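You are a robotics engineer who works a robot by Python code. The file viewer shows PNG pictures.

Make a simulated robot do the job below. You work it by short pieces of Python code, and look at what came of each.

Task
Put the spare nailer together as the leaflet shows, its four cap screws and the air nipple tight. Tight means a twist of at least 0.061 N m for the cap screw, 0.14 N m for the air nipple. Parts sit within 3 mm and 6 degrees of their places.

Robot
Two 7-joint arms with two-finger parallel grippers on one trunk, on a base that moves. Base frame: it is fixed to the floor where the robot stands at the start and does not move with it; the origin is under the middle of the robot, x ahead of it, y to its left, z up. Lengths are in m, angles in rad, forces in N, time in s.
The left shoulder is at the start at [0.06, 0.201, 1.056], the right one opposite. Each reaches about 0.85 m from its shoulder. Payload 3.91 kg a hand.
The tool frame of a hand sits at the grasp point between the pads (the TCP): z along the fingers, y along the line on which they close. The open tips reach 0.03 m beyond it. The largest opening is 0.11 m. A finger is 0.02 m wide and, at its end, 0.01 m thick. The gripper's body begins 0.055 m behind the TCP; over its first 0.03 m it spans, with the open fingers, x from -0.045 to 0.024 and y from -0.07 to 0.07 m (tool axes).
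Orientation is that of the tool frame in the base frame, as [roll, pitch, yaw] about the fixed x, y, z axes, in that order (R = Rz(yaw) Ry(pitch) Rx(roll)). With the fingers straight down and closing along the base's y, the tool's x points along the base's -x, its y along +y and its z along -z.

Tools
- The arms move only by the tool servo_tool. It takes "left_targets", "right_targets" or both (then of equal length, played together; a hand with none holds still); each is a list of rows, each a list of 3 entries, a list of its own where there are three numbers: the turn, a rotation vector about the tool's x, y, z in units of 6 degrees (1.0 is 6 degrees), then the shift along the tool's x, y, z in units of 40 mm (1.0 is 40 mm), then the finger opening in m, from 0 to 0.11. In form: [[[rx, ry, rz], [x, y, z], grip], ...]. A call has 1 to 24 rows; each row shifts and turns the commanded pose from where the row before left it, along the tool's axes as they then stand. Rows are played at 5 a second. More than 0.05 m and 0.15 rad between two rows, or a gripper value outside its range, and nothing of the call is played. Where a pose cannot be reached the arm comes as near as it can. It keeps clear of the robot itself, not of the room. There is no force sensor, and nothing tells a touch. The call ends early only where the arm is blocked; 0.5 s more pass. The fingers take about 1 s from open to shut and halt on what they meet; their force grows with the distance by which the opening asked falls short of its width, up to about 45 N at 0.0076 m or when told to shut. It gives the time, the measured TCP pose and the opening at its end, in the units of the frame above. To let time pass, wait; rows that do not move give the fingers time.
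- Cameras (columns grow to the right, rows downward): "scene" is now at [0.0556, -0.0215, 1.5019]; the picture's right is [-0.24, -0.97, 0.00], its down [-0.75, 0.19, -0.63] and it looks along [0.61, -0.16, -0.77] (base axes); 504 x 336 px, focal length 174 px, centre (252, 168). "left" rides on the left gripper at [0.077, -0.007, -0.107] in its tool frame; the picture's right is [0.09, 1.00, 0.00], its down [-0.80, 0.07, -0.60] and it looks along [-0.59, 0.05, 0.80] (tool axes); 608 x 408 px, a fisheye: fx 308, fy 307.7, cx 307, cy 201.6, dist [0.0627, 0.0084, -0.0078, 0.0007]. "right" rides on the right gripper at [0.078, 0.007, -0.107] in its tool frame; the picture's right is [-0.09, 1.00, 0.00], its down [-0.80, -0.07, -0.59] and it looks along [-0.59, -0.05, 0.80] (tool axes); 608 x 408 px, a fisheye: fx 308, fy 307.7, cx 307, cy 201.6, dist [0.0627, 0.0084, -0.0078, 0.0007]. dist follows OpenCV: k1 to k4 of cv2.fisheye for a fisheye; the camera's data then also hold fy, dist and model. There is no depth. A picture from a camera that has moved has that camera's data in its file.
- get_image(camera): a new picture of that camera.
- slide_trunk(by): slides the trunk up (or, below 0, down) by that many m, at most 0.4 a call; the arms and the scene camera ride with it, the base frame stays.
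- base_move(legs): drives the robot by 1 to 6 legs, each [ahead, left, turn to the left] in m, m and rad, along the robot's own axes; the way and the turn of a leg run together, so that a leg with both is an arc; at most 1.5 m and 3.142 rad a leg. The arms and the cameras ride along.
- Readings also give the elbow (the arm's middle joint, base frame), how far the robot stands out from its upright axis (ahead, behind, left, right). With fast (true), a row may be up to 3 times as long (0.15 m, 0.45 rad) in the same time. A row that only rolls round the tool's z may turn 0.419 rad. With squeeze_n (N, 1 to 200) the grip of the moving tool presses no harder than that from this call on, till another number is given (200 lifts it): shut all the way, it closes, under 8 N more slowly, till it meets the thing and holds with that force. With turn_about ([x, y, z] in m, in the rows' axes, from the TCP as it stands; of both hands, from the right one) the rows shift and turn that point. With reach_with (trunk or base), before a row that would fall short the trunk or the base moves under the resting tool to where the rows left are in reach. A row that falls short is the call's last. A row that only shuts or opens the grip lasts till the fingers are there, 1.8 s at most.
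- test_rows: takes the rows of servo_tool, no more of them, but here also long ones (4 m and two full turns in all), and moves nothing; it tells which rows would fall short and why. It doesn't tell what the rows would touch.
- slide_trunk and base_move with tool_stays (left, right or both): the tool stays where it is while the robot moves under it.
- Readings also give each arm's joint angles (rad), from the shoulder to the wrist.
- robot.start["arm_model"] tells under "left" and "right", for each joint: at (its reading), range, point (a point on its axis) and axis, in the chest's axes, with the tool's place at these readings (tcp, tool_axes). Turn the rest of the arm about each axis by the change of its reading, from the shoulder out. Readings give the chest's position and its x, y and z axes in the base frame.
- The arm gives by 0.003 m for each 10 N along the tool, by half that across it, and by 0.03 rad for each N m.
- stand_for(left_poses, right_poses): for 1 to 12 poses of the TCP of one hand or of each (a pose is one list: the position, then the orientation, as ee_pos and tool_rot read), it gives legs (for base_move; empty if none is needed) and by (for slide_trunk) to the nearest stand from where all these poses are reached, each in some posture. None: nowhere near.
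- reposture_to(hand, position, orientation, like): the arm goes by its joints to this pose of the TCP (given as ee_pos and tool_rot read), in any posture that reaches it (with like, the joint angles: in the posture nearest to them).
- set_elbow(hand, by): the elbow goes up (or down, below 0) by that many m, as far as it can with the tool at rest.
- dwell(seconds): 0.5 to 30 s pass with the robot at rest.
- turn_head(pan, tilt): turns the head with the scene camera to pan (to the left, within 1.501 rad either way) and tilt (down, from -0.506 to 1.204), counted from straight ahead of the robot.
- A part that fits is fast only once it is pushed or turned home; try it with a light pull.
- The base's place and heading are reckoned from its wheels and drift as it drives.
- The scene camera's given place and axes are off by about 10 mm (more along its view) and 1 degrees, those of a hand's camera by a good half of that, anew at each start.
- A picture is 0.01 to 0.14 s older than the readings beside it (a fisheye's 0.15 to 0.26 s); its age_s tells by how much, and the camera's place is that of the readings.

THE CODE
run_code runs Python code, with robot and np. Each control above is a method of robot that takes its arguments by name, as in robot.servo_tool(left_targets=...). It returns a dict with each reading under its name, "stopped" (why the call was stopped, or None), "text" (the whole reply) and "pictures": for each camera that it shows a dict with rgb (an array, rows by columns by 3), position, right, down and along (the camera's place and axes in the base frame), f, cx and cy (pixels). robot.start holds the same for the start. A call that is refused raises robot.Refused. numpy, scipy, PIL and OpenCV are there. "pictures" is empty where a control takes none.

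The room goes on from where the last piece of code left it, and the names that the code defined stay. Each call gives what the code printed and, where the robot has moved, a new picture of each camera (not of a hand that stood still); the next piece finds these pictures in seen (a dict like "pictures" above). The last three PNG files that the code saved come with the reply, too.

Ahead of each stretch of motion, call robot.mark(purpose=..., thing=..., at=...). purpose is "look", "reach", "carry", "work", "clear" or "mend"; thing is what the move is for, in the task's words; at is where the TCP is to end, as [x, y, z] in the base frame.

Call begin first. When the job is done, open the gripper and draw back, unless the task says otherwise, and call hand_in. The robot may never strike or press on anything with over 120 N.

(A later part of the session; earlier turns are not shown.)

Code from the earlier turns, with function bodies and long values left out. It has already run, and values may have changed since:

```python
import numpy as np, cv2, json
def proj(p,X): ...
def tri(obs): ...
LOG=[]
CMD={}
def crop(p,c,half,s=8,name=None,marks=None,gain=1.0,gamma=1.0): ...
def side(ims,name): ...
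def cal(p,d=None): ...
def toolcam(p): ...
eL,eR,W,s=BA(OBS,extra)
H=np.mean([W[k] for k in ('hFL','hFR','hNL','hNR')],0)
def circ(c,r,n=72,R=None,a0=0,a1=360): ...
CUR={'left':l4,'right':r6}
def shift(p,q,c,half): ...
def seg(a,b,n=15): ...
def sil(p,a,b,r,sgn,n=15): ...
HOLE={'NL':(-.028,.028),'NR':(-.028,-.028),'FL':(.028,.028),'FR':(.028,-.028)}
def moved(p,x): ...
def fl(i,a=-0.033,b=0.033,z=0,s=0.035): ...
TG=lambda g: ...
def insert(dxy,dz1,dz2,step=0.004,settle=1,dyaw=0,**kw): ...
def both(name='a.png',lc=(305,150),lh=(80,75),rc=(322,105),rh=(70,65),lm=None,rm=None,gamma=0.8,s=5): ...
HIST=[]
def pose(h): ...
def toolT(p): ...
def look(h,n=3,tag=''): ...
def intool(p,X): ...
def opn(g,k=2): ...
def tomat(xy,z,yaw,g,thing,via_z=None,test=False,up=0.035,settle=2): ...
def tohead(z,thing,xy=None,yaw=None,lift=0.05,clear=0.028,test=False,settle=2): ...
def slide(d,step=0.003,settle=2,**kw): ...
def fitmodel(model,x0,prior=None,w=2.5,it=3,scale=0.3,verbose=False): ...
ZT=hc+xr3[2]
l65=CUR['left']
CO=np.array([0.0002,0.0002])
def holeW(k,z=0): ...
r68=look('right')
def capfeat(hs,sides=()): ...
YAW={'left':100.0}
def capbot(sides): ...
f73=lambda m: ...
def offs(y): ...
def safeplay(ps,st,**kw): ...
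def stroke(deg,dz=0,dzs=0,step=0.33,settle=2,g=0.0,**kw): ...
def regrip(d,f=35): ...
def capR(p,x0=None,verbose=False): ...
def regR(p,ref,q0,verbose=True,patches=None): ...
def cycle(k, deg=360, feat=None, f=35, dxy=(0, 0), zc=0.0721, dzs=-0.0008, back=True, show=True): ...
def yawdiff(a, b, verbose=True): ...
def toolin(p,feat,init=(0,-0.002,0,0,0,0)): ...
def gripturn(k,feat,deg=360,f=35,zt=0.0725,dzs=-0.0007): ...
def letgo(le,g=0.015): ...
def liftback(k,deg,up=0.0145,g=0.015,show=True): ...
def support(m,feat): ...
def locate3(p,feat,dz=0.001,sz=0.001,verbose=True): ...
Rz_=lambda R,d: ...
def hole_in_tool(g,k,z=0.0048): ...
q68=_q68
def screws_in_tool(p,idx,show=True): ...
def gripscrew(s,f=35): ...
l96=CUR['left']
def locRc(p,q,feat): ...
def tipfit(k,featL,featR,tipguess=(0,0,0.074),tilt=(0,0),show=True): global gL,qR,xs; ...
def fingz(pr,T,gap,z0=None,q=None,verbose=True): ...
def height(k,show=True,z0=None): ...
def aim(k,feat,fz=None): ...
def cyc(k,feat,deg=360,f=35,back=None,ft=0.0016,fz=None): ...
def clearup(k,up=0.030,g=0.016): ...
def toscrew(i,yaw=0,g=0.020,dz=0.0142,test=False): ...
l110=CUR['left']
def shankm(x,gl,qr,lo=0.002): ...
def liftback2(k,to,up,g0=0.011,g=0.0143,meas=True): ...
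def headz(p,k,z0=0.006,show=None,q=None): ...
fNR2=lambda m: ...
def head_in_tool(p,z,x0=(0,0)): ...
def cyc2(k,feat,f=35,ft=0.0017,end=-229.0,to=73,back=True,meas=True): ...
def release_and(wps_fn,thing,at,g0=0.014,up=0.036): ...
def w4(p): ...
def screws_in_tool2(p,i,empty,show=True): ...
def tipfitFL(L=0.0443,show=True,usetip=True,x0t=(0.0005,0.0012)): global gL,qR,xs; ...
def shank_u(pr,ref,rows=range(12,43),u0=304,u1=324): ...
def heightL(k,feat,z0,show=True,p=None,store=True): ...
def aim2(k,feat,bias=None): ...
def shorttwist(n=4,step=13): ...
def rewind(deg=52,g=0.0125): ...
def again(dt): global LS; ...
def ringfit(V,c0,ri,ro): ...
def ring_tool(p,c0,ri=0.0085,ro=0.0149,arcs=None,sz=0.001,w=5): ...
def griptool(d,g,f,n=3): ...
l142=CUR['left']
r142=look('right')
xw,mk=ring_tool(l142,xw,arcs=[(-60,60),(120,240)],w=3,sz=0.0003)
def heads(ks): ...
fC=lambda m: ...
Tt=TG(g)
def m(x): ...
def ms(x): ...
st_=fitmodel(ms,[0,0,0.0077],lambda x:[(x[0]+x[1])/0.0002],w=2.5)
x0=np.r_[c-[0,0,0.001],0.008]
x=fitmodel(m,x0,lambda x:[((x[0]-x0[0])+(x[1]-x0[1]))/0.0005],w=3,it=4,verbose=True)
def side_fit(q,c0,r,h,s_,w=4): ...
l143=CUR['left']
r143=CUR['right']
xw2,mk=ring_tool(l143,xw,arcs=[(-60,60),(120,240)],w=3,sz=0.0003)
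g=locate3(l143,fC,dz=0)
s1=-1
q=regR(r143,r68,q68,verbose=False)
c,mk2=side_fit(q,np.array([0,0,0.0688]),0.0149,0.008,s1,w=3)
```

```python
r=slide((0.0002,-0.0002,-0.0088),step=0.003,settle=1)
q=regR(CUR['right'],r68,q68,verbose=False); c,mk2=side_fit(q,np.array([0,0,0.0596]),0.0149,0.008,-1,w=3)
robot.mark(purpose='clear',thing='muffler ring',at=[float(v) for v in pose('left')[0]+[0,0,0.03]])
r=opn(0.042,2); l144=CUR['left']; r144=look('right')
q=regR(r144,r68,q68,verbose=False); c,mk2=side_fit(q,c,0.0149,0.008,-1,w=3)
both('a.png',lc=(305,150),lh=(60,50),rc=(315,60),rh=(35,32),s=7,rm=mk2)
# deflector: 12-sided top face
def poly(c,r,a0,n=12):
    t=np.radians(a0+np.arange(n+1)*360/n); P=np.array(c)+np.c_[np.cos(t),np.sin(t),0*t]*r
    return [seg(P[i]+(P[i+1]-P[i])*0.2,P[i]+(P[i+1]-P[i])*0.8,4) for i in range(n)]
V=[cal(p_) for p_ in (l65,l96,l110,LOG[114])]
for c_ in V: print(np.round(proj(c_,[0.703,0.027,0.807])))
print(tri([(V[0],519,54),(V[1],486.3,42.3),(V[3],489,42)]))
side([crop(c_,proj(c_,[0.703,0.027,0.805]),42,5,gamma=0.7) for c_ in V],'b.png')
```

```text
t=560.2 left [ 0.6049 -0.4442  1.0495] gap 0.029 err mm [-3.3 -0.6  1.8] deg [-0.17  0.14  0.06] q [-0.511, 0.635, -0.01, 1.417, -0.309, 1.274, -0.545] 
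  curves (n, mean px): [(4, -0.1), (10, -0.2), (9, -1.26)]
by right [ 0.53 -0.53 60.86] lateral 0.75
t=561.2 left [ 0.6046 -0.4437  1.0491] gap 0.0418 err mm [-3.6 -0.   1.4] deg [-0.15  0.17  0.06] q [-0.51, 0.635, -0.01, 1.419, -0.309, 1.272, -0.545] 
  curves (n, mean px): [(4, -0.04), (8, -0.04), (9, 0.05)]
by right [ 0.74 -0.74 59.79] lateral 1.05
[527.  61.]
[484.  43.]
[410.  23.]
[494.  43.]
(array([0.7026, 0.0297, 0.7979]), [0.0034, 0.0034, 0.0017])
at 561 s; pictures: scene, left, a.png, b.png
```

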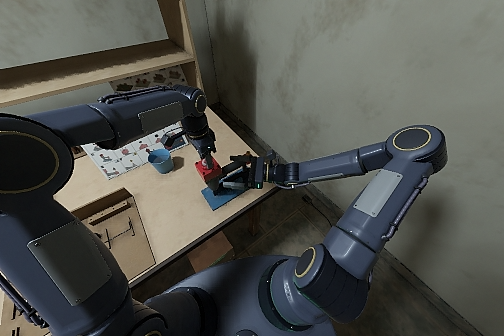

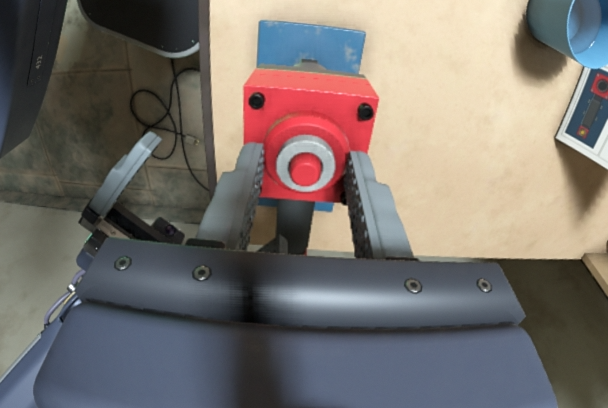

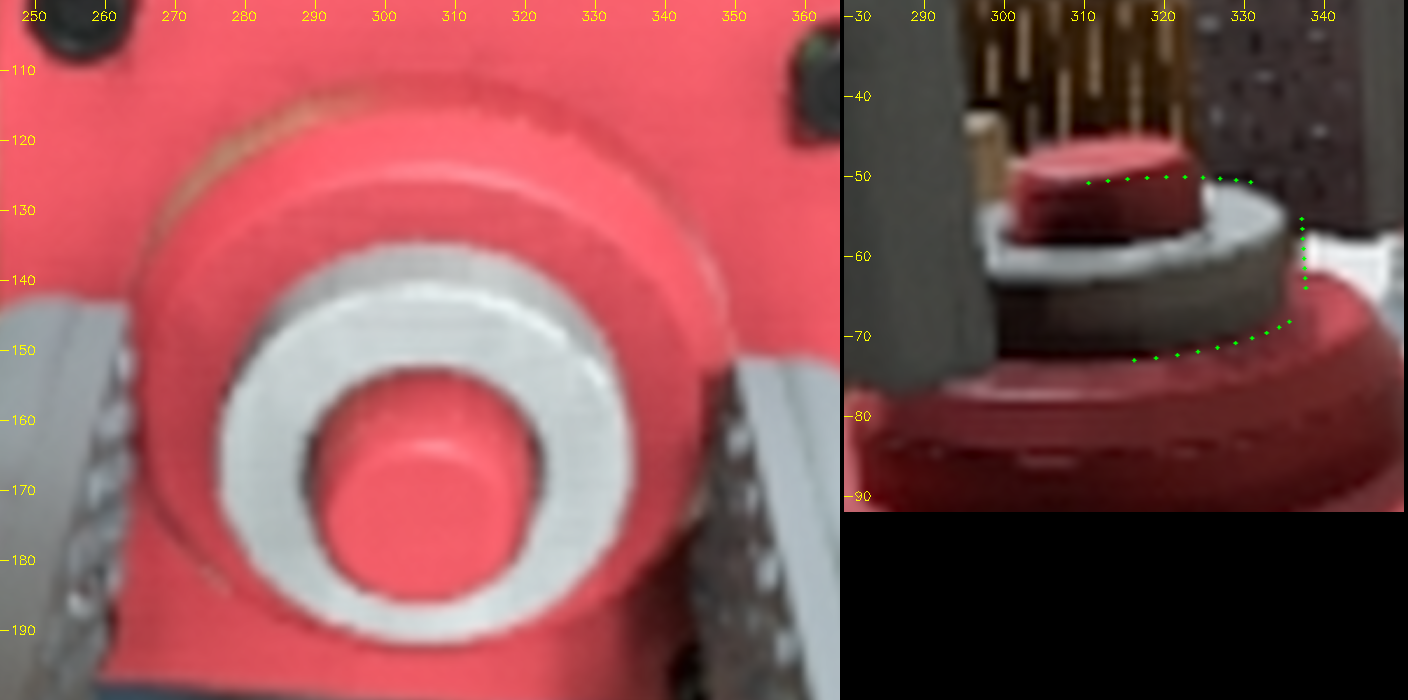

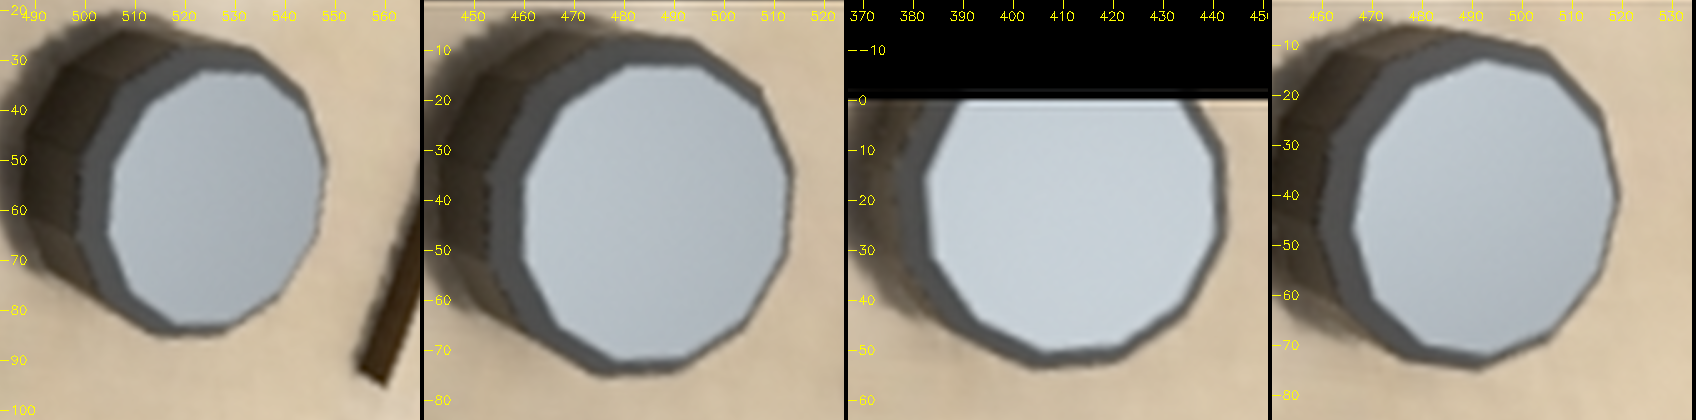

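```python
V=[cal(p_) for p_ in (l65,l96,LOG[114],LOG[126])]
X,res=tri([(V[0],526.3,57.6),(V[1],486.3,42.5),(V[2],492.8,42.3)]); print(X,res)
def defl_fit(V,X):
    best=None
    for a0 in (0,10,20):
        def m(x):
            o=[]
            for i,c in enumerate(V):
                cc=x[:3]+np.r_[x[5+2*i:7+2*i],0]
                o+=[(c,s_,dict(ctr=cc,sign=-1)) for s_ in poly(cc,x[3],np.degrees(x[4]))]
            return o
        x=fitmodel(m,np.r_[X,0.0165,np.radians(a0),np.zeros(2*len(V))],lambda x:np.r_[x[5:]/0.001,(x[2]-X[2])/0.003],w=3.5,it=5)
        print(np.round(x[:3],4),'r %.2f a0 %.1f'%(x[3]*1e3,np.degrees(x[4])),np.round(x[5:]*1e3,1))
    return x
xd=defl_fit(V[:3],X)
c=V[1]; cc=xd[:3]+np.r_[xd[7:9],0]; a0=np.degrees(xd[4])
mk=[(proj(c,np.vstack(poly(cc,xd[3],a0))),(255,0,0)),(proj(c,np.vstack(poly(cc-[0,0,0.003],0.0187,a0))),(0,255,0)),(proj(c,np.vstack(poly(np.r_[cc[:2],0.7865],0.0187,a0))),(0,255,255))]
side([crop(l96,(478,40),(45,40),8,gamma=0.6,marks=mk),crop(LOG[126],(572,72),(36,45),8,gamma=0.6,marks=[(proj(V[3],np.vstack(poly(xd[:3],xd[3],a0))),(255,0,0))])],'a.png')
```

```text
[0.7021 0.0275 0.8059] [0.0013, 0.0012, 0.0007]
[0.7022 0.0262 0.8085] r 16.52 a0 -0.7 [-0.9 -1.3  0.5  1.6  0.4 -0.3]
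[0.7022 0.0262 0.8085] r 16.51 a0 -0.7 [-0.9 -1.3  0.5  1.6  0.4 -0.3]
[0.7022 0.0262 0.8085] r 16.52 a0 29.3 [-0.9 -1.3  0.5  1.6  0.4 -0.3]
at 561 s; pictures: a.png
```

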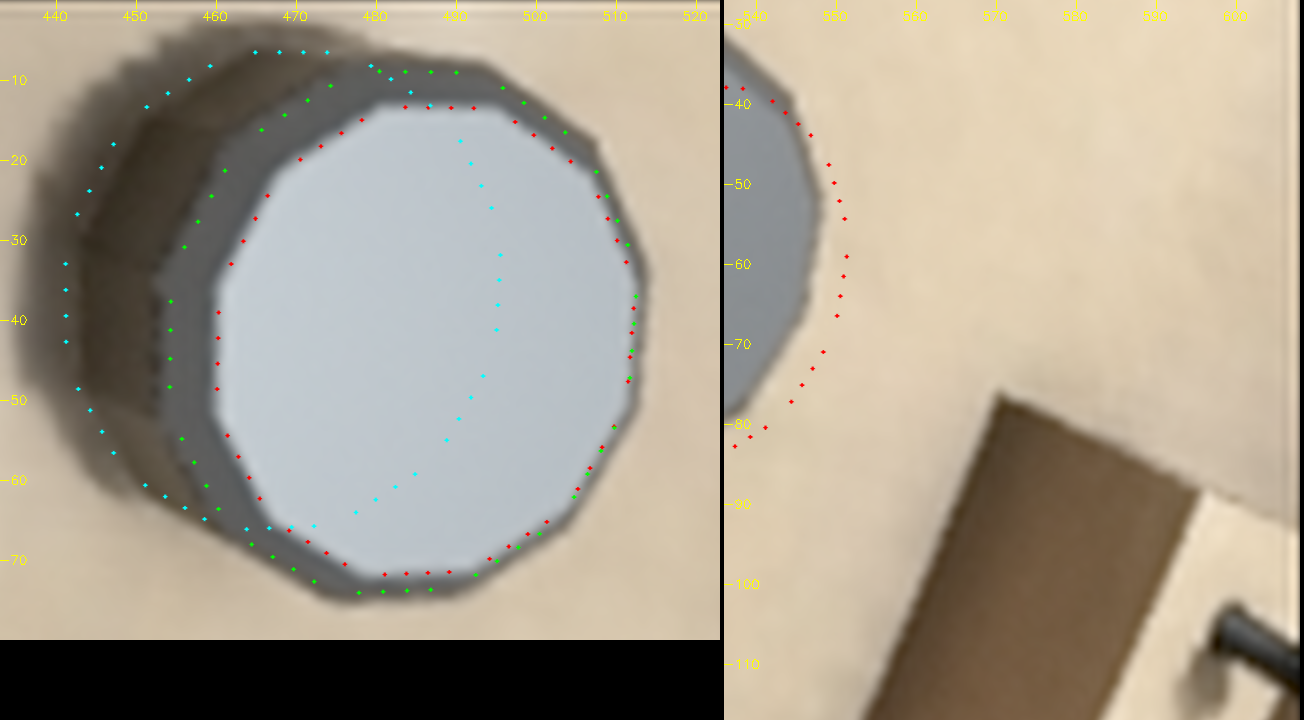

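```python
W['defl']=np.array([0.7025,0.0275,0.806])
p,R=CMD['left']; CMD['left']=(p+np.array([-0.0022,0,0]),R); HIST.clear()
r=tomat(W['defl'],0.850,-103.7,0.054,'deflector cap',via_z=0.93,up=0.026); YAW['left']=-103.7
l145=CUR['left']; r145=look('right')
c0=intool(l145,W['defl'])
def defl_tool(p,c0,a0=15,rr=0.0167,skip=(),sz=0.0015,w=5):
    t=toolcam(p)
    def m(x): return [(t,s_,dict(ctr=x[:3],sign=0)) for i,s_ in enumerate(poly(x[:3],rr,np.degrees(x[3]))) if i not in skip]
    x=fitmodel(m,np.r_[c0,np.radians(a0)],lambda x:[(x[2]-c0[2])/sz,(x[3]-np.radians(a0))/0.05],w=w,it=5); print('deflector top in tool',np.round(x[:3]*1e3,2),'angle %.1f'%np.degrees(x[3]),'expected',np.round(np.array(c0)*1e3,1))
    return x,[(proj(t,X),(0,255,0)) for _,X,o in m(x)]
xd,mk=defl_tool(l145,c0)
side([crop(l145,(305,150),(70,55),7,gamma=0.55,marks=mk),crop(r145,(315,70),(45,35),8,gamma=0.7)],'a.png')
```

```text
t=565.8 left [0.7023 0.0269 0.8493] gap 0.0541 err mm [-0.2 -0.6 -0.7] deg [-0.04  0.18 -0.19] q [0.543, 0.583, -0.225, 1.627, -0.209, 0.724, -2.005] 
deflector top in tool [ 3.3   0.   36.01] angle 16.0 expected [ 0.4  0.1 43.6]
at 566 s; pictures: scene, left, a.png
```

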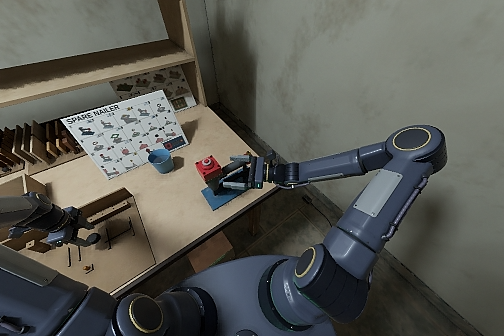

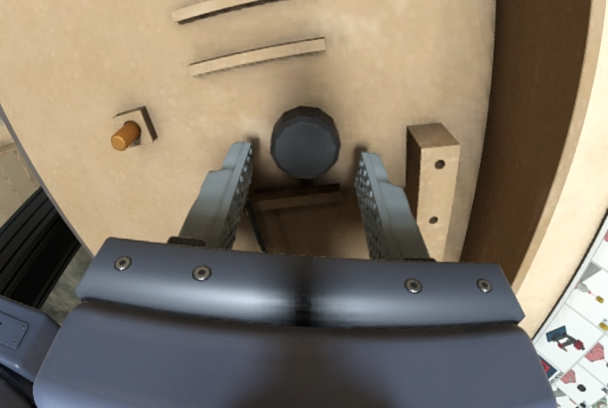

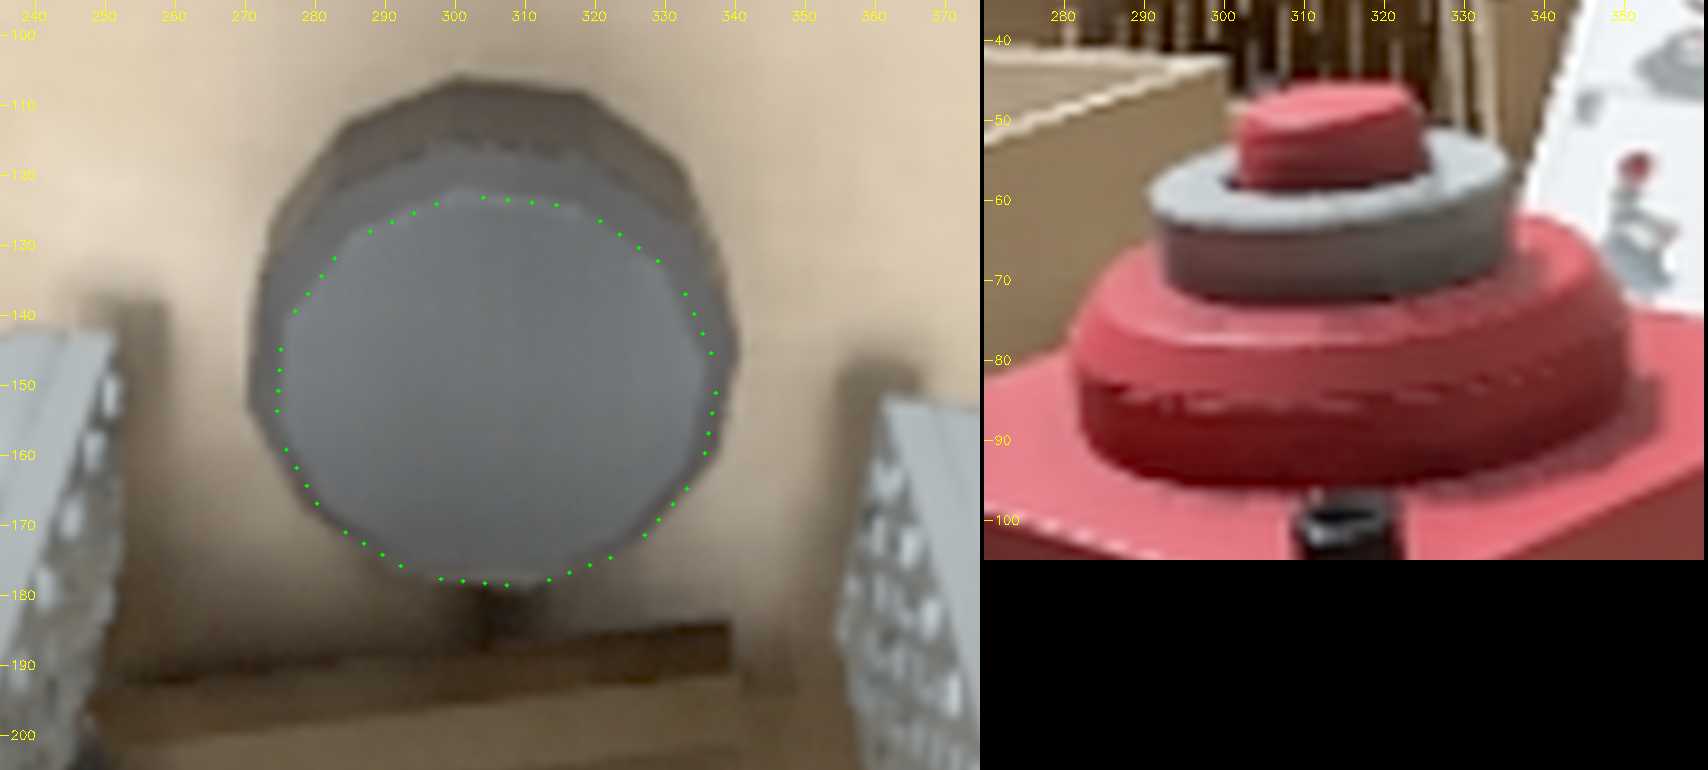

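```python
def deflm(t,x,bottom=True,sides=True):
    c=x[:3]; a=np.degrees(x[3]); r1,r2,hc,h=x[4:8]; o=[]
    P1=poly(c,r1,a); P2=poly(c+[0,0,hc],r2,a); P3=poly(c+[0,0,h],r2,a)   # side i faces angle a+15+30i
    for i in (9,10,11,0,1): o+=[(t,P1[i],dict(w=3))]
    for i in (10,11,0): o+=[(t,P2[i],dict(w=3))]
    if bottom:
        for i in (9,10,11,0,1): o+=[(t,P3[i],dict(ctr=c+[0,0,h],sign=1))]
    for i in ((2,3,7,8) if sides else ())+(4,6): o+=[(t,P2[i],dict(ctr=c+[0,0,hc],sign=1))]
    return o
t=toolcam(l145); zm=toolT(l145)[2,3]-0.7865
x0=np.r_[0.0005,0,zm-0.0195,np.radians(15),0.0167,0.0198,0.003,0.0195]
xd=fitmodel(lambda x:deflm(t,x),x0,lambda x:[(x[2]+x[7]-zm)/0.0005,(x[3]-x0[3])/0.05,(x[6]-0.003)/0.001,(x[4]-0.0167)/0.0005],w=4,it=5); print(np.round(xd*1e3,2),np.degrees(xd[3]))
crop(l145,(305,145),(48,45),10,'a.png',gamma=0.55,marks=[(proj(t,X),(0,255,0)) for _,X,o in deflm(t,xd)]); None
```

```text
[ -0.51  -0.19  46.13 283.99  16.7   19.92   0.87  16.98] 16.27138954988693
at 566 s; pictures: a.png
```

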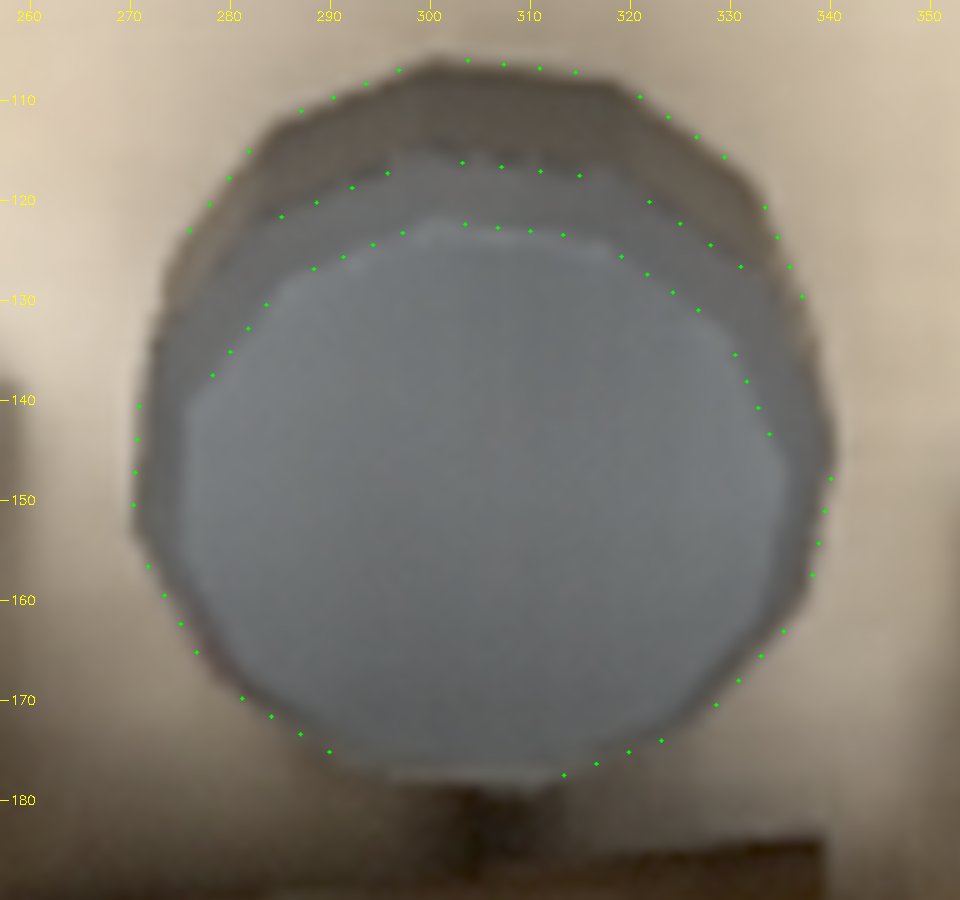

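```python
r=griptool((-0.0003,-0.0002,0.0258),0.049,45,n=4); l146=CUR['left']
t=toolcam(l146); x0=xd.copy(); x0[:3]=[0,0,xd[2]-0.0262]
def defl_in_tool(p,x0,bottom=True):
    t=toolcam(p); mm=lambda y:deflm(t,np.r_[y,x0[4:]],bottom,False)
    y=fitmodel(mm,x0[:4],lambda y:[(y[2]-x0[2])/0.0007,(y[3]-x0[3])/0.03],w=3.5,it=4); print('deflector in tool',np.round(y[:3]*1e3,2),round(np.degrees(y[3]),1))
    return np.r_[y,x0[4:]],[(proj(t,X),(0,255,0)) for _,X,o in mm(y)]
xd1,mk=defl_in_tool(l146,x0)
crop(l146,(305,160),(60,50),8,'a.png',gamma=0.55,marks=mk); None
```

```text
t=568.1 left [0.702  0.0262 0.8258] gap 0.038 err mm [-0.2 -1.1  1.6] deg [-0.36  0.2  -0.24] q [0.565, 0.635, -0.215, 1.623, -0.204, 0.672, -2.011] 
deflector in tool [ 1.03  0.12 20.61] 17.1
at 568 s; pictures: scene, left, a.png
```

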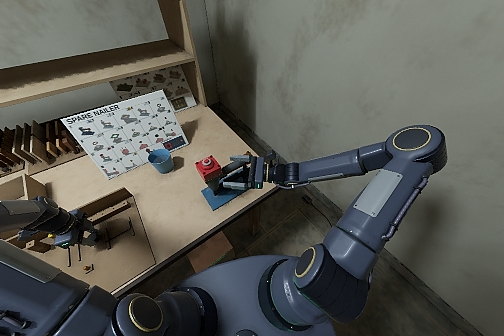

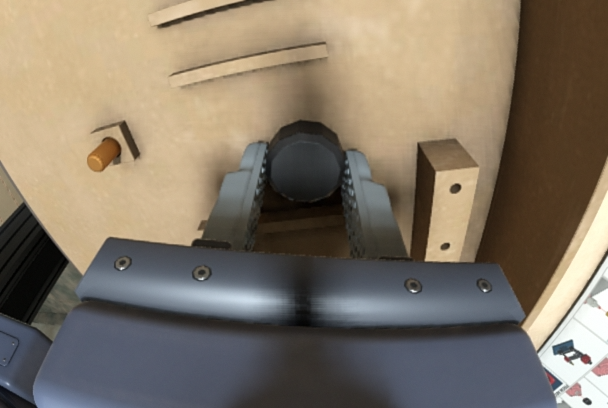

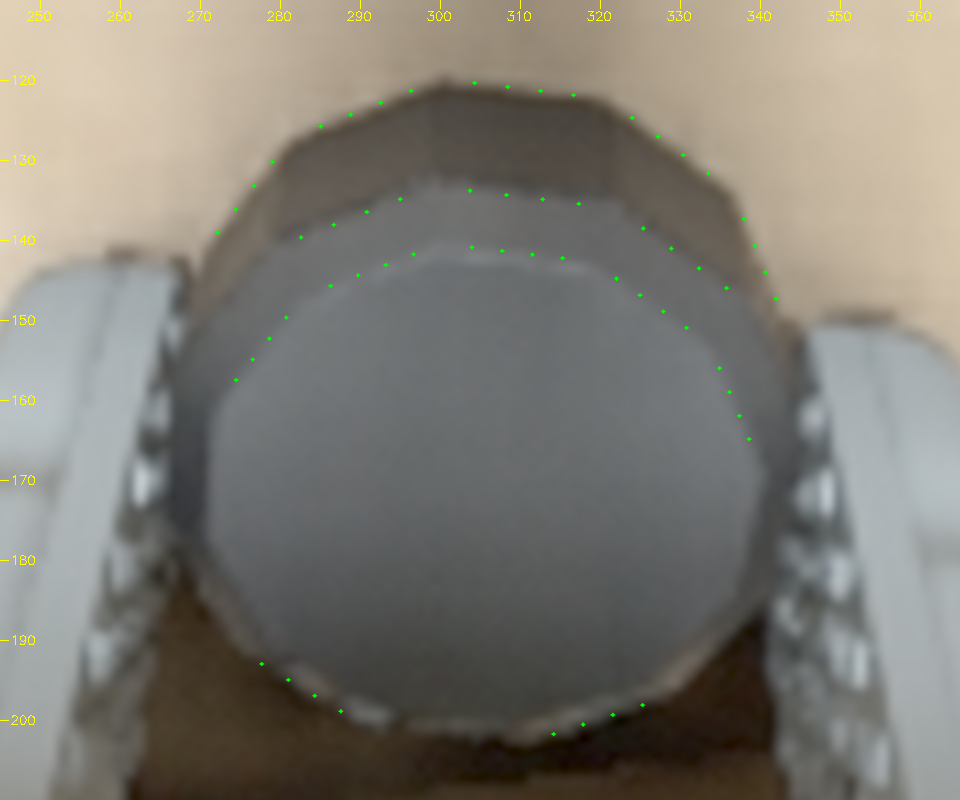

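```python
r=tohead(1.0705,'deflector cap',xy=H[:2]+[0,-0.0003],yaw=-103.7,lift=0.05,clear=0.020)
l147=CUR['left']; r147=look('right')
xd2,mk=defl_in_tool(l147,xd1)
g=locate3(l147,fC,dz=0.001); Tt=TG(g); print('deflector top by left',np.round((Tt@np.r_[xd2[:3],1])[:3]*1e3,2))
both('a.png',lc=(310,135),lh=(85,75),rc=(315,42),rh=(45,42),s=5,lm=mk+[(proj(g,X),(0,255,255)) for X,o in fC(g)])
```

```text
t=572.8 left [ 0.6059 -0.4435  1.0727] gap 0.038 err mm [0.1 1.5 2.2] deg [-0.06 -0.01 -0.06] q [-0.503, 0.62, 0.028, 1.365, -0.325, 1.347, -0.801] 
deflector in tool [ 0.01  0.06 22.65] 17.4
tool [  1.02   0.14 109.13] cmd [ -0.01  -0.3  107.77] meas [  0.1   1.2 110. ] yaw -104.98 support 4.0/5
deflector top by left [ 1.07  0.07 86.48]
at 573 s; pictures: scene, left, a.png
```

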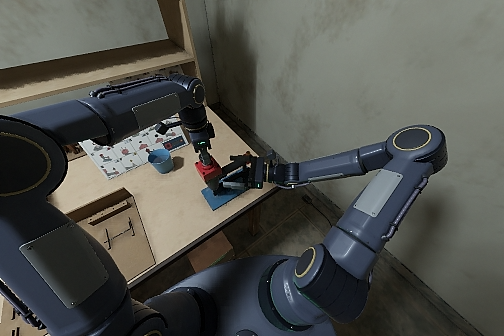

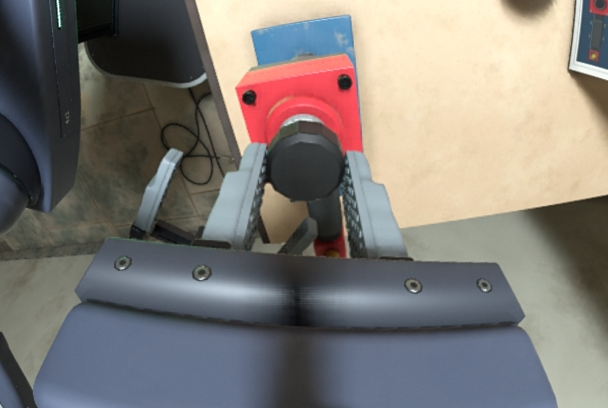

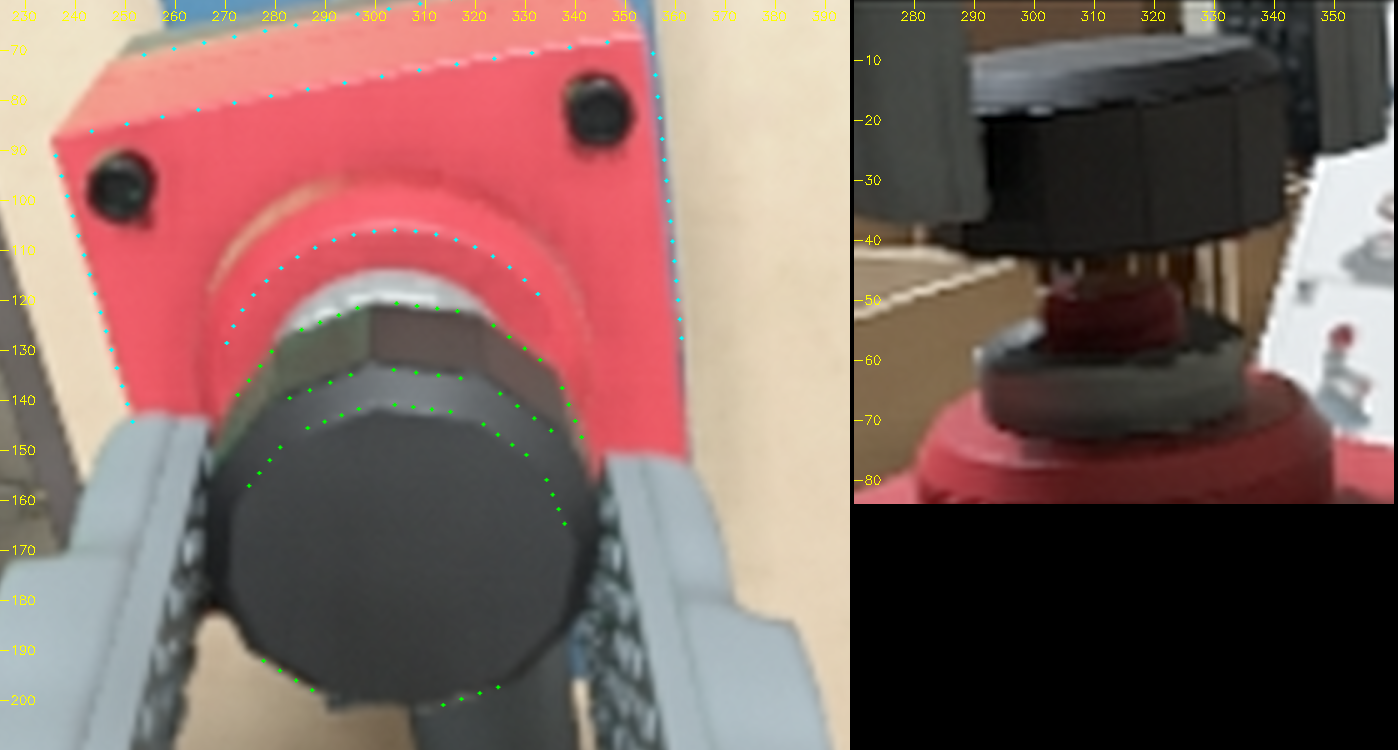

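```python
def vert(c,r,a,i): t_=np.radians(a+30*i); return np.array(c)+[r*np.cos(t_),r*np.sin(t_),0]
def deflR(q,x):
    # x: bottom centre, vertex angle, r2, height of the side, chamfer height, r1
    c=x[:3]; a=np.degrees(x[3]); r2,hs,hc,r1=x[4:8]; o=[]
    Pb=poly(c,r2,a); Ps=poly(c+[0,0,hs],r2,a); Pt=poly(c+[0,0,hs+hc],r1,a)
    for i in (6,7,8,9): o.append((q,Pb[i],dict(w=3)))
    for i in (6,7,8): o.append((q,Ps[i],dict(w=3)))
    for i in (7,8,9): o.append((q,seg(vert(c,r2,a,i)+[0,0,0.002],vert(c,r2,a,i)+[0,0,hs-0.002],8),dict(thr=1.5,w=3)))
    for i in (0,1,2): o.append((q,Pt[i],dict(w=3)))
    return o
def deflL(g,x):
    c=x[:3]; a=np.degrees(x[3]); r2,hs,hc,r1=x[4:8]; o=[]
    Pb=poly(c,r2,a); Ps=poly(c+[0,0,hs],r2,a); Pt=poly(c+[0,0,hs+hc],r1,a)
    for i in (1,2,3): o+=[(g,Pb[i],{}),(g,Ps[i],{}),(g,Pt[i],{})]
    for i in (0,4): o+=[(g,Pt[i],{})]
    for i in (7,9): o+=[(g,Ps[i],{})]
    return o
q=regR(r147,r68,q68,verbose=False)
x0=np.r_[0.0008,0.0,0.0705,0.0,0.0199,0.0155,0.0028,0.0167]
def both_fit(q,g,x0,free_shape=True,w=3):
    def m(y):
        x=y[:8]; return deflR(q,x)+deflL(moved(g,np.r_[0,0,y[8],0,0,0]) if False else moved(g,np.r_[TG(g)[:3,0]*y[8]*(-0.45)+[0,0,y[8]],0,0,0]*np.array([-1,-1,1,1,1,1])),x)
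    sp=0.001 if free_shape else 0.00005
    y=fitmodel(m,np.r_[x0,-0.001],lambda y:np.r_[(y[4:8]-x0[4:8])/sp,(y[3]-x0[3])/0.03,(y[8]+0.001)/0.001],w=w,it=5)
    print('deflector foot',np.round(y[:3]*1e3,2),'angle %.1f'%np.degrees(y[3]),'shape',np.round(y[4:8]*1e3,2),'left dz %.1f'%(y[8]*1e3)); M=m(y)
    return y[:8],[(proj(p_,X),(0,255,0)) for p_,X,o in M if p_ is not q],[(proj(q,X),(0,255,0)) for p_,X,o in M if p_ is q]
xD,ml,mr=both_fit(q,g,x0)
both('a.png',lc=(305,160),lh=(55,50),rc=(315,35),rh=(40,35),s=8,lm=ml,rm=mr,gamma=0.55)
```

```text
deflector foot [ 1.45  0.79 71.89] angle 0.3 shape [20.12 15.35  3.33 17.26] left dz 1.8
at 573 s; pictures: a.png
```

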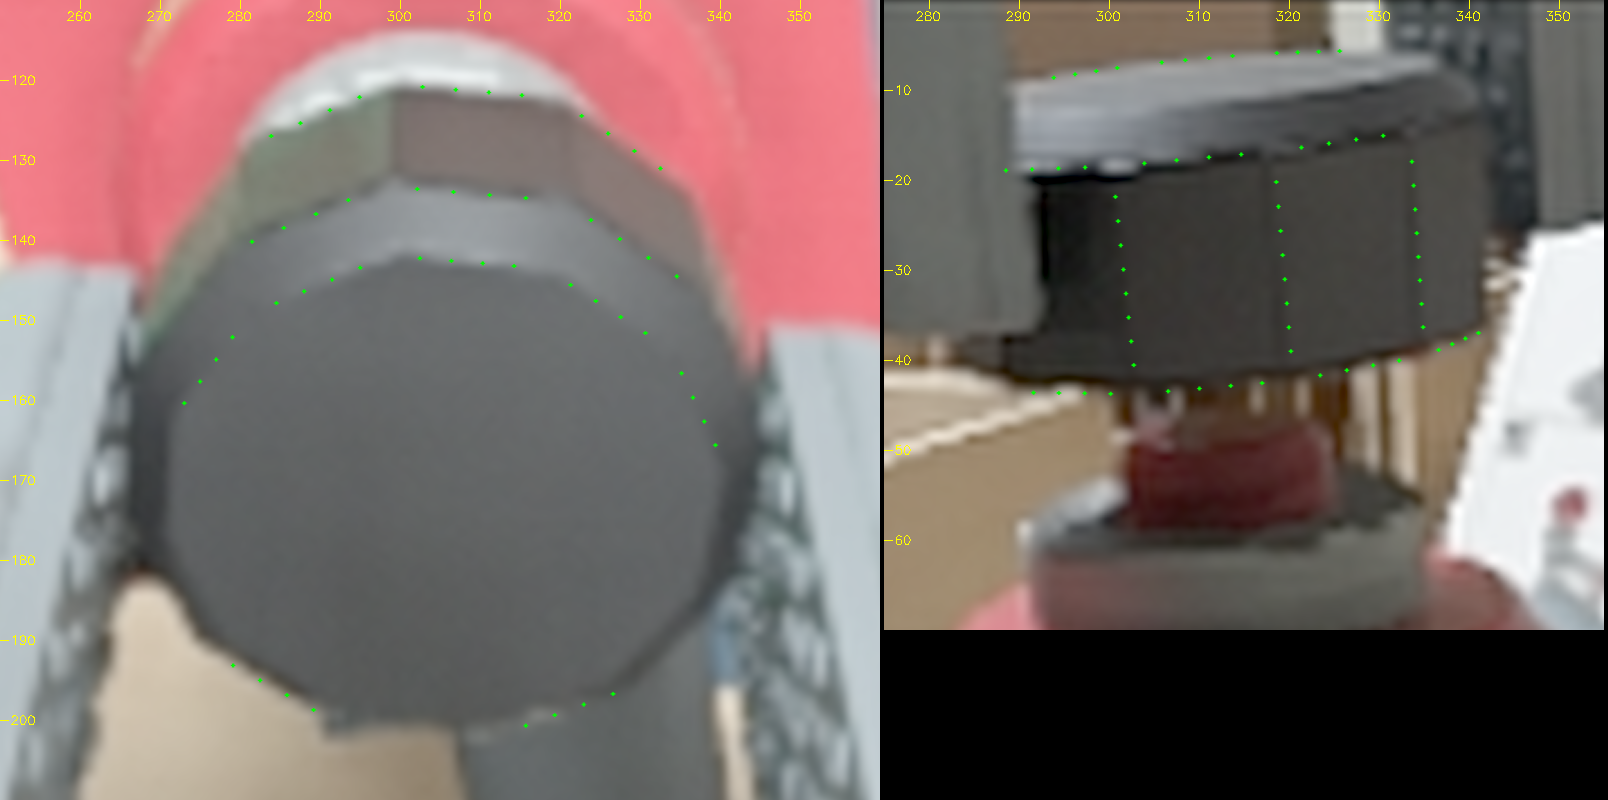

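```python
r=insert((-0.001,-0.0003),-0.002,-0.009,step=0.003,settle=2); look('right')
l148=CUR['left']; r148=CUR['right']
g=locate3(l148,fC,dz=0.001); q=regR(r148,r68,q68,verbose=False)
x0=xD.copy(); x0[:3]+=[-0.001,-0.0003,-0.011]
xD1,ml,mr=both_fit(q,g,x0,False); print('in grip shift',shift(l147,l148,(305,145),14))
both('a.png',lc=(305,150),lh=(55,50),rc=(315,50),rh=(40,35),s=8,rm=mr,gamma=0.55)
```

```text
t=574.5 left [ 0.6049 -0.4453  1.0615] gap 0.038 err mm [0.1 0.1 2. ] deg [-0.09  0.1  -0.09] q [-0.497, 0.627, 0.026, 1.393, -0.326, 1.314, -0.796] 
tool [-0.4   0.86 99.99] cmd [-1.01 -0.6  96.77] meas [-0.9 -0.5 98.8] yaw -105.04 support 4.3/5
deflector foot [-0.21  0.83 61.11] angle -1.4 shape [20.09 15.4   3.34 17.26] left dz 0.4
in grip shift [0.0471 0.0236]
at 575 s; pictures: scene, left, a.png
```

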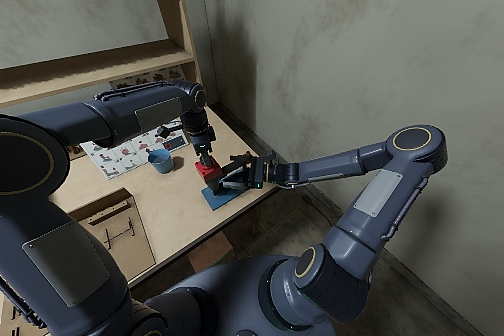

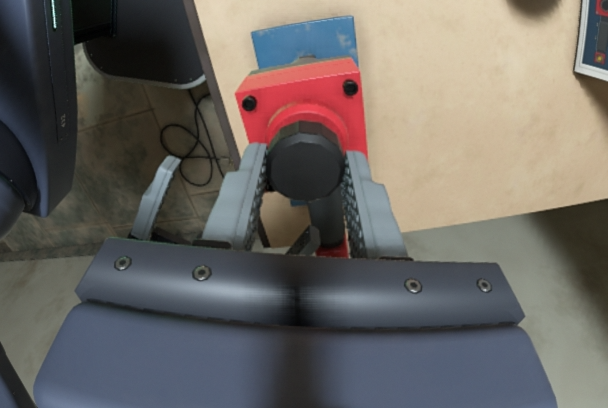

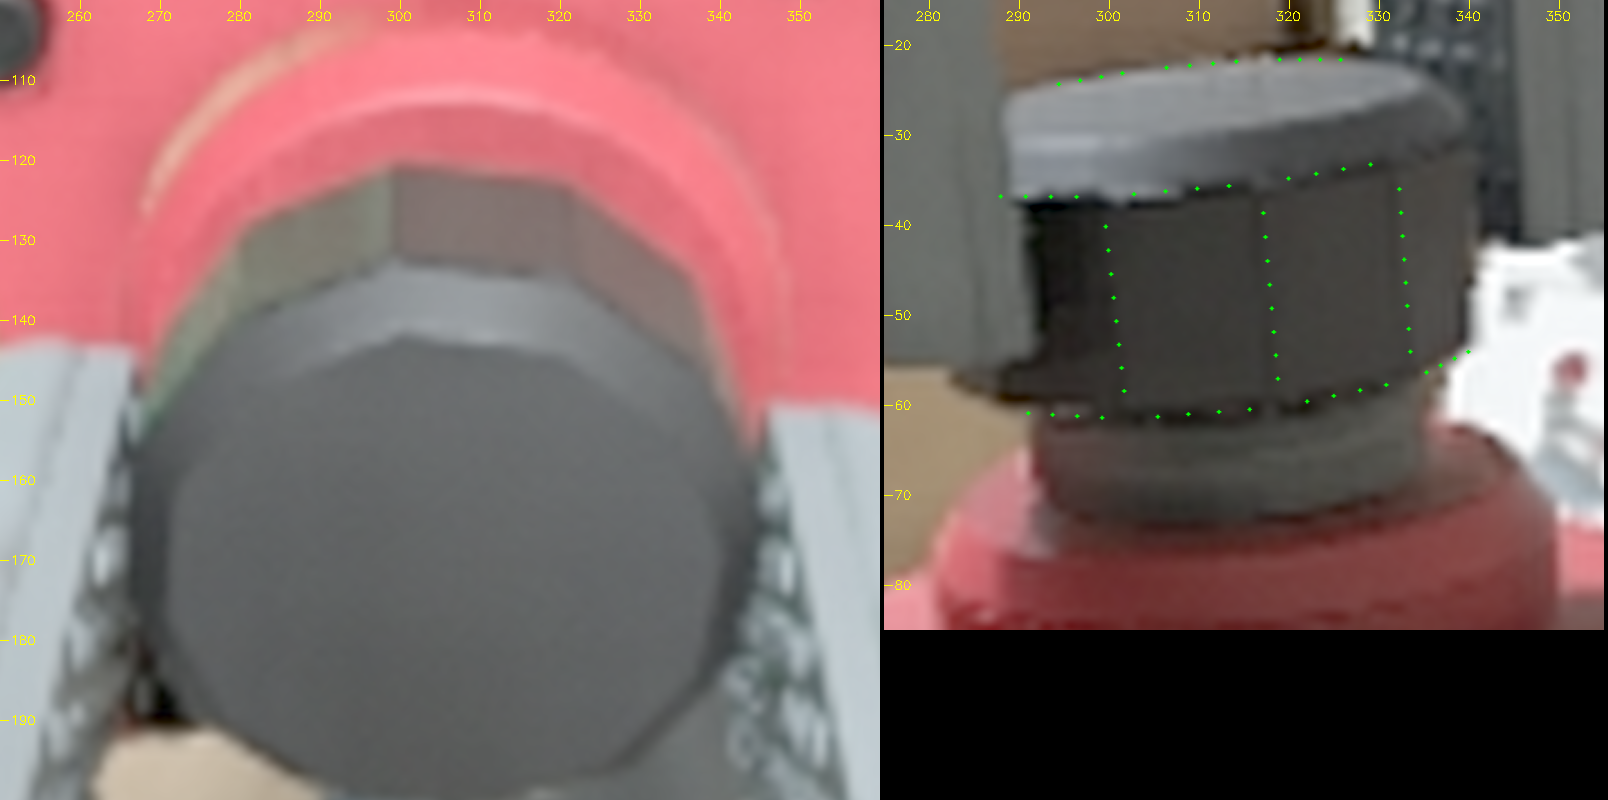

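```python
robot.mark(purpose='work',thing='deflector cap',at=[float(v) for v in pose('left')[0]+[0,0,-0.008]])
def deflstate(x0):
    g=locate3(CUR['left'],fC,dz=0.001); q=regR(CUR['right'],r68,q68,verbose=False)
    def m(y): return deflR(q,np.r_[y,x0[4:]])
    best=None
    y=fitmodel(m,x0[:4],lambda y:np.r_[(y[:2]-x0[:2])/0.0006,(y[3]-x0[3])/0.02],w=3,it=5); print('foot by right',np.round(y[:3]*1e3,2),round(np.degrees(y[3]),1),'in grip shift',shift(l147,CUR['left'],(305,145),14))
    both('a.png',lc=(305,150),lh=(55,50),rc=(315,55),rh=(40,35),s=8,rm=[(proj(q,X),(0,255,0)) for _,X,o in m(y)],gamma=0.55); return np.r_[y,x0[4:]]
r=slide((0.0002,-0.0004,-0.006),step=0.002)
x0=xD1.copy(); x0[2]-=0.0035; xD2=deflstate(x0)
```

```text
t=575.6 left [ 0.605  -0.4445  1.0555] gap 0.038 err mm [0.  1.3 2. ] deg [-0.1   0.07 -0.09] q [-0.496, 0.634, 0.024, 1.401, -0.328, 1.3, -0.794] 
tool [ 0.44  0.84 93.77] cmd [-0.81 -1.   90.77] meas [-0.8  0.3 92.8] yaw -105.05 support 4.0/5
foot by right [-0.1  0.7 58.9] -0.4 in grip shift [0.0609 0.0119]
at 576 s; pictures: scene, left, a.png
```

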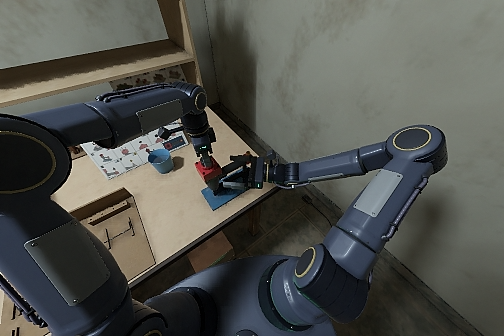

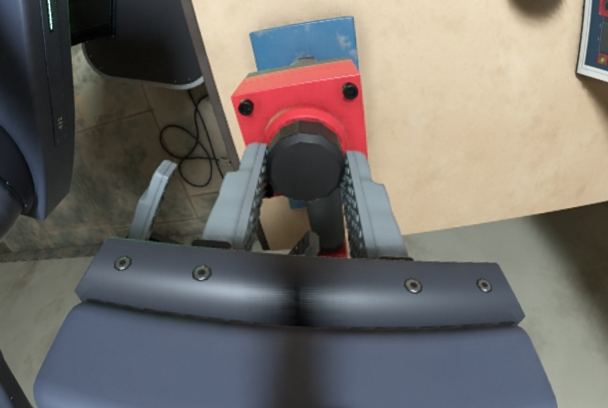

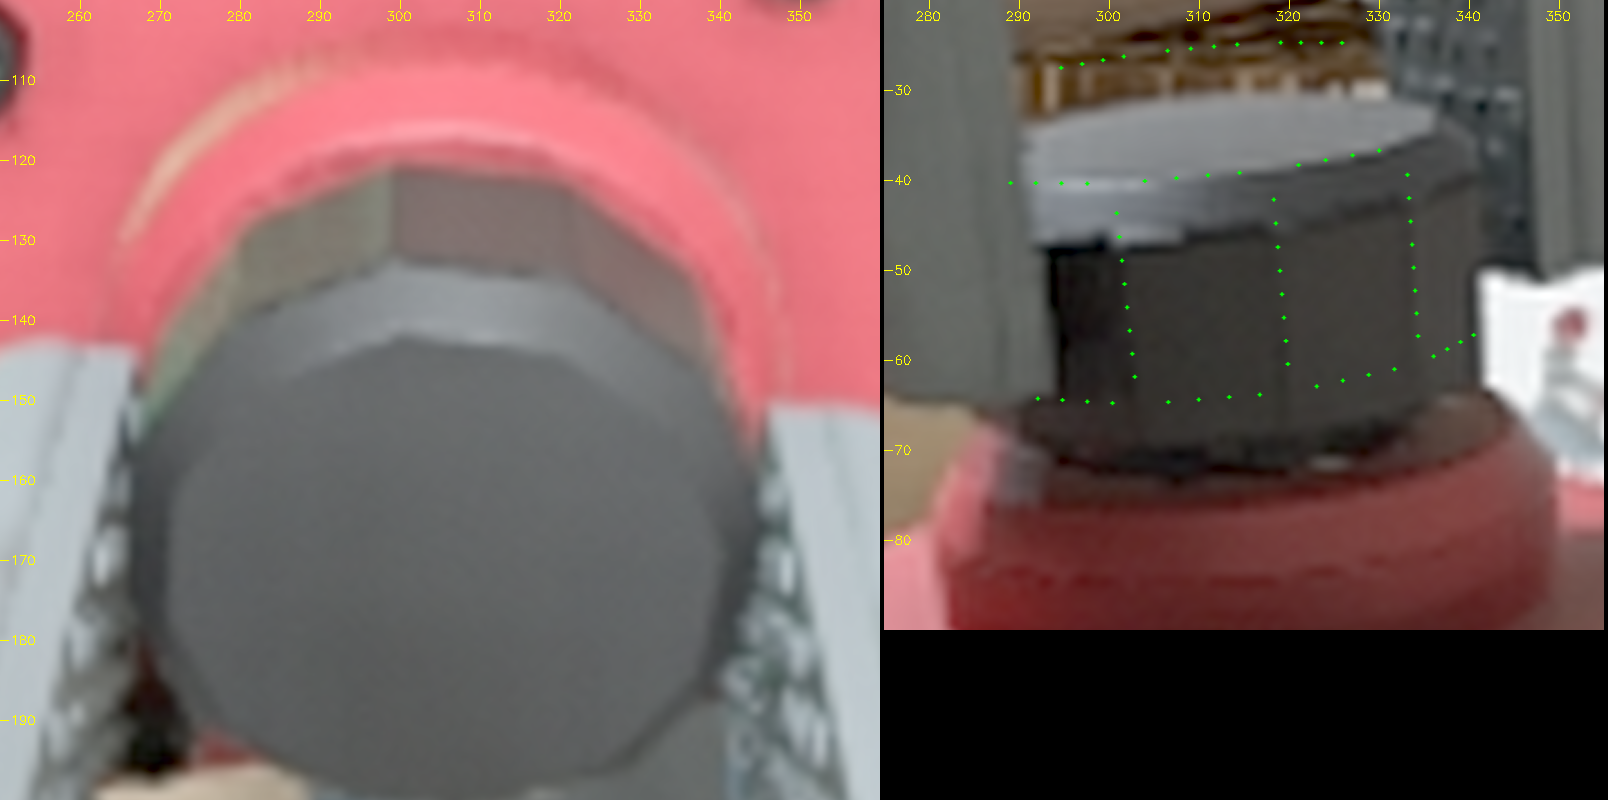

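```python
x0=xD1.copy(); x0[2]-=0.006; xD2=deflstate(x0)
r=slide((0.0,-0.0002,-0.0087),step=0.002)
x0=xD2.copy(); x0[2]=0.052; xD3=deflstate(x0)
```

```text
tool [ 0.44  0.84 93.77] cmd [-0.81 -1.   90.77] meas [-0.8  0.3 92.8] yaw -105.05 support 4.0/5
foot by right [ 0.23  1.15 55.2 ] -0.0 in grip shift [0.0609 0.0119]
t=577.3 left [ 0.6041 -0.4452  1.0517] gap 0.038 err mm [-0.9  0.7  6.9] deg [-0.19 -0.1  -0.07] q [-0.494, 0.639, 0.024, 1.405, -0.33, 1.288, -0.792] 
tool [ 0.44 -0.71 86.84] cmd [-0.81 -1.2  82.07] meas [-1.7 -0.5 89. ] yaw -105.06 support 3.4/5
foot by right [-0.69 -0.74 51.84] -0.5 in grip shift [0.0824 0.0312]
at 577 s; pictures: scene, left, a.png
```

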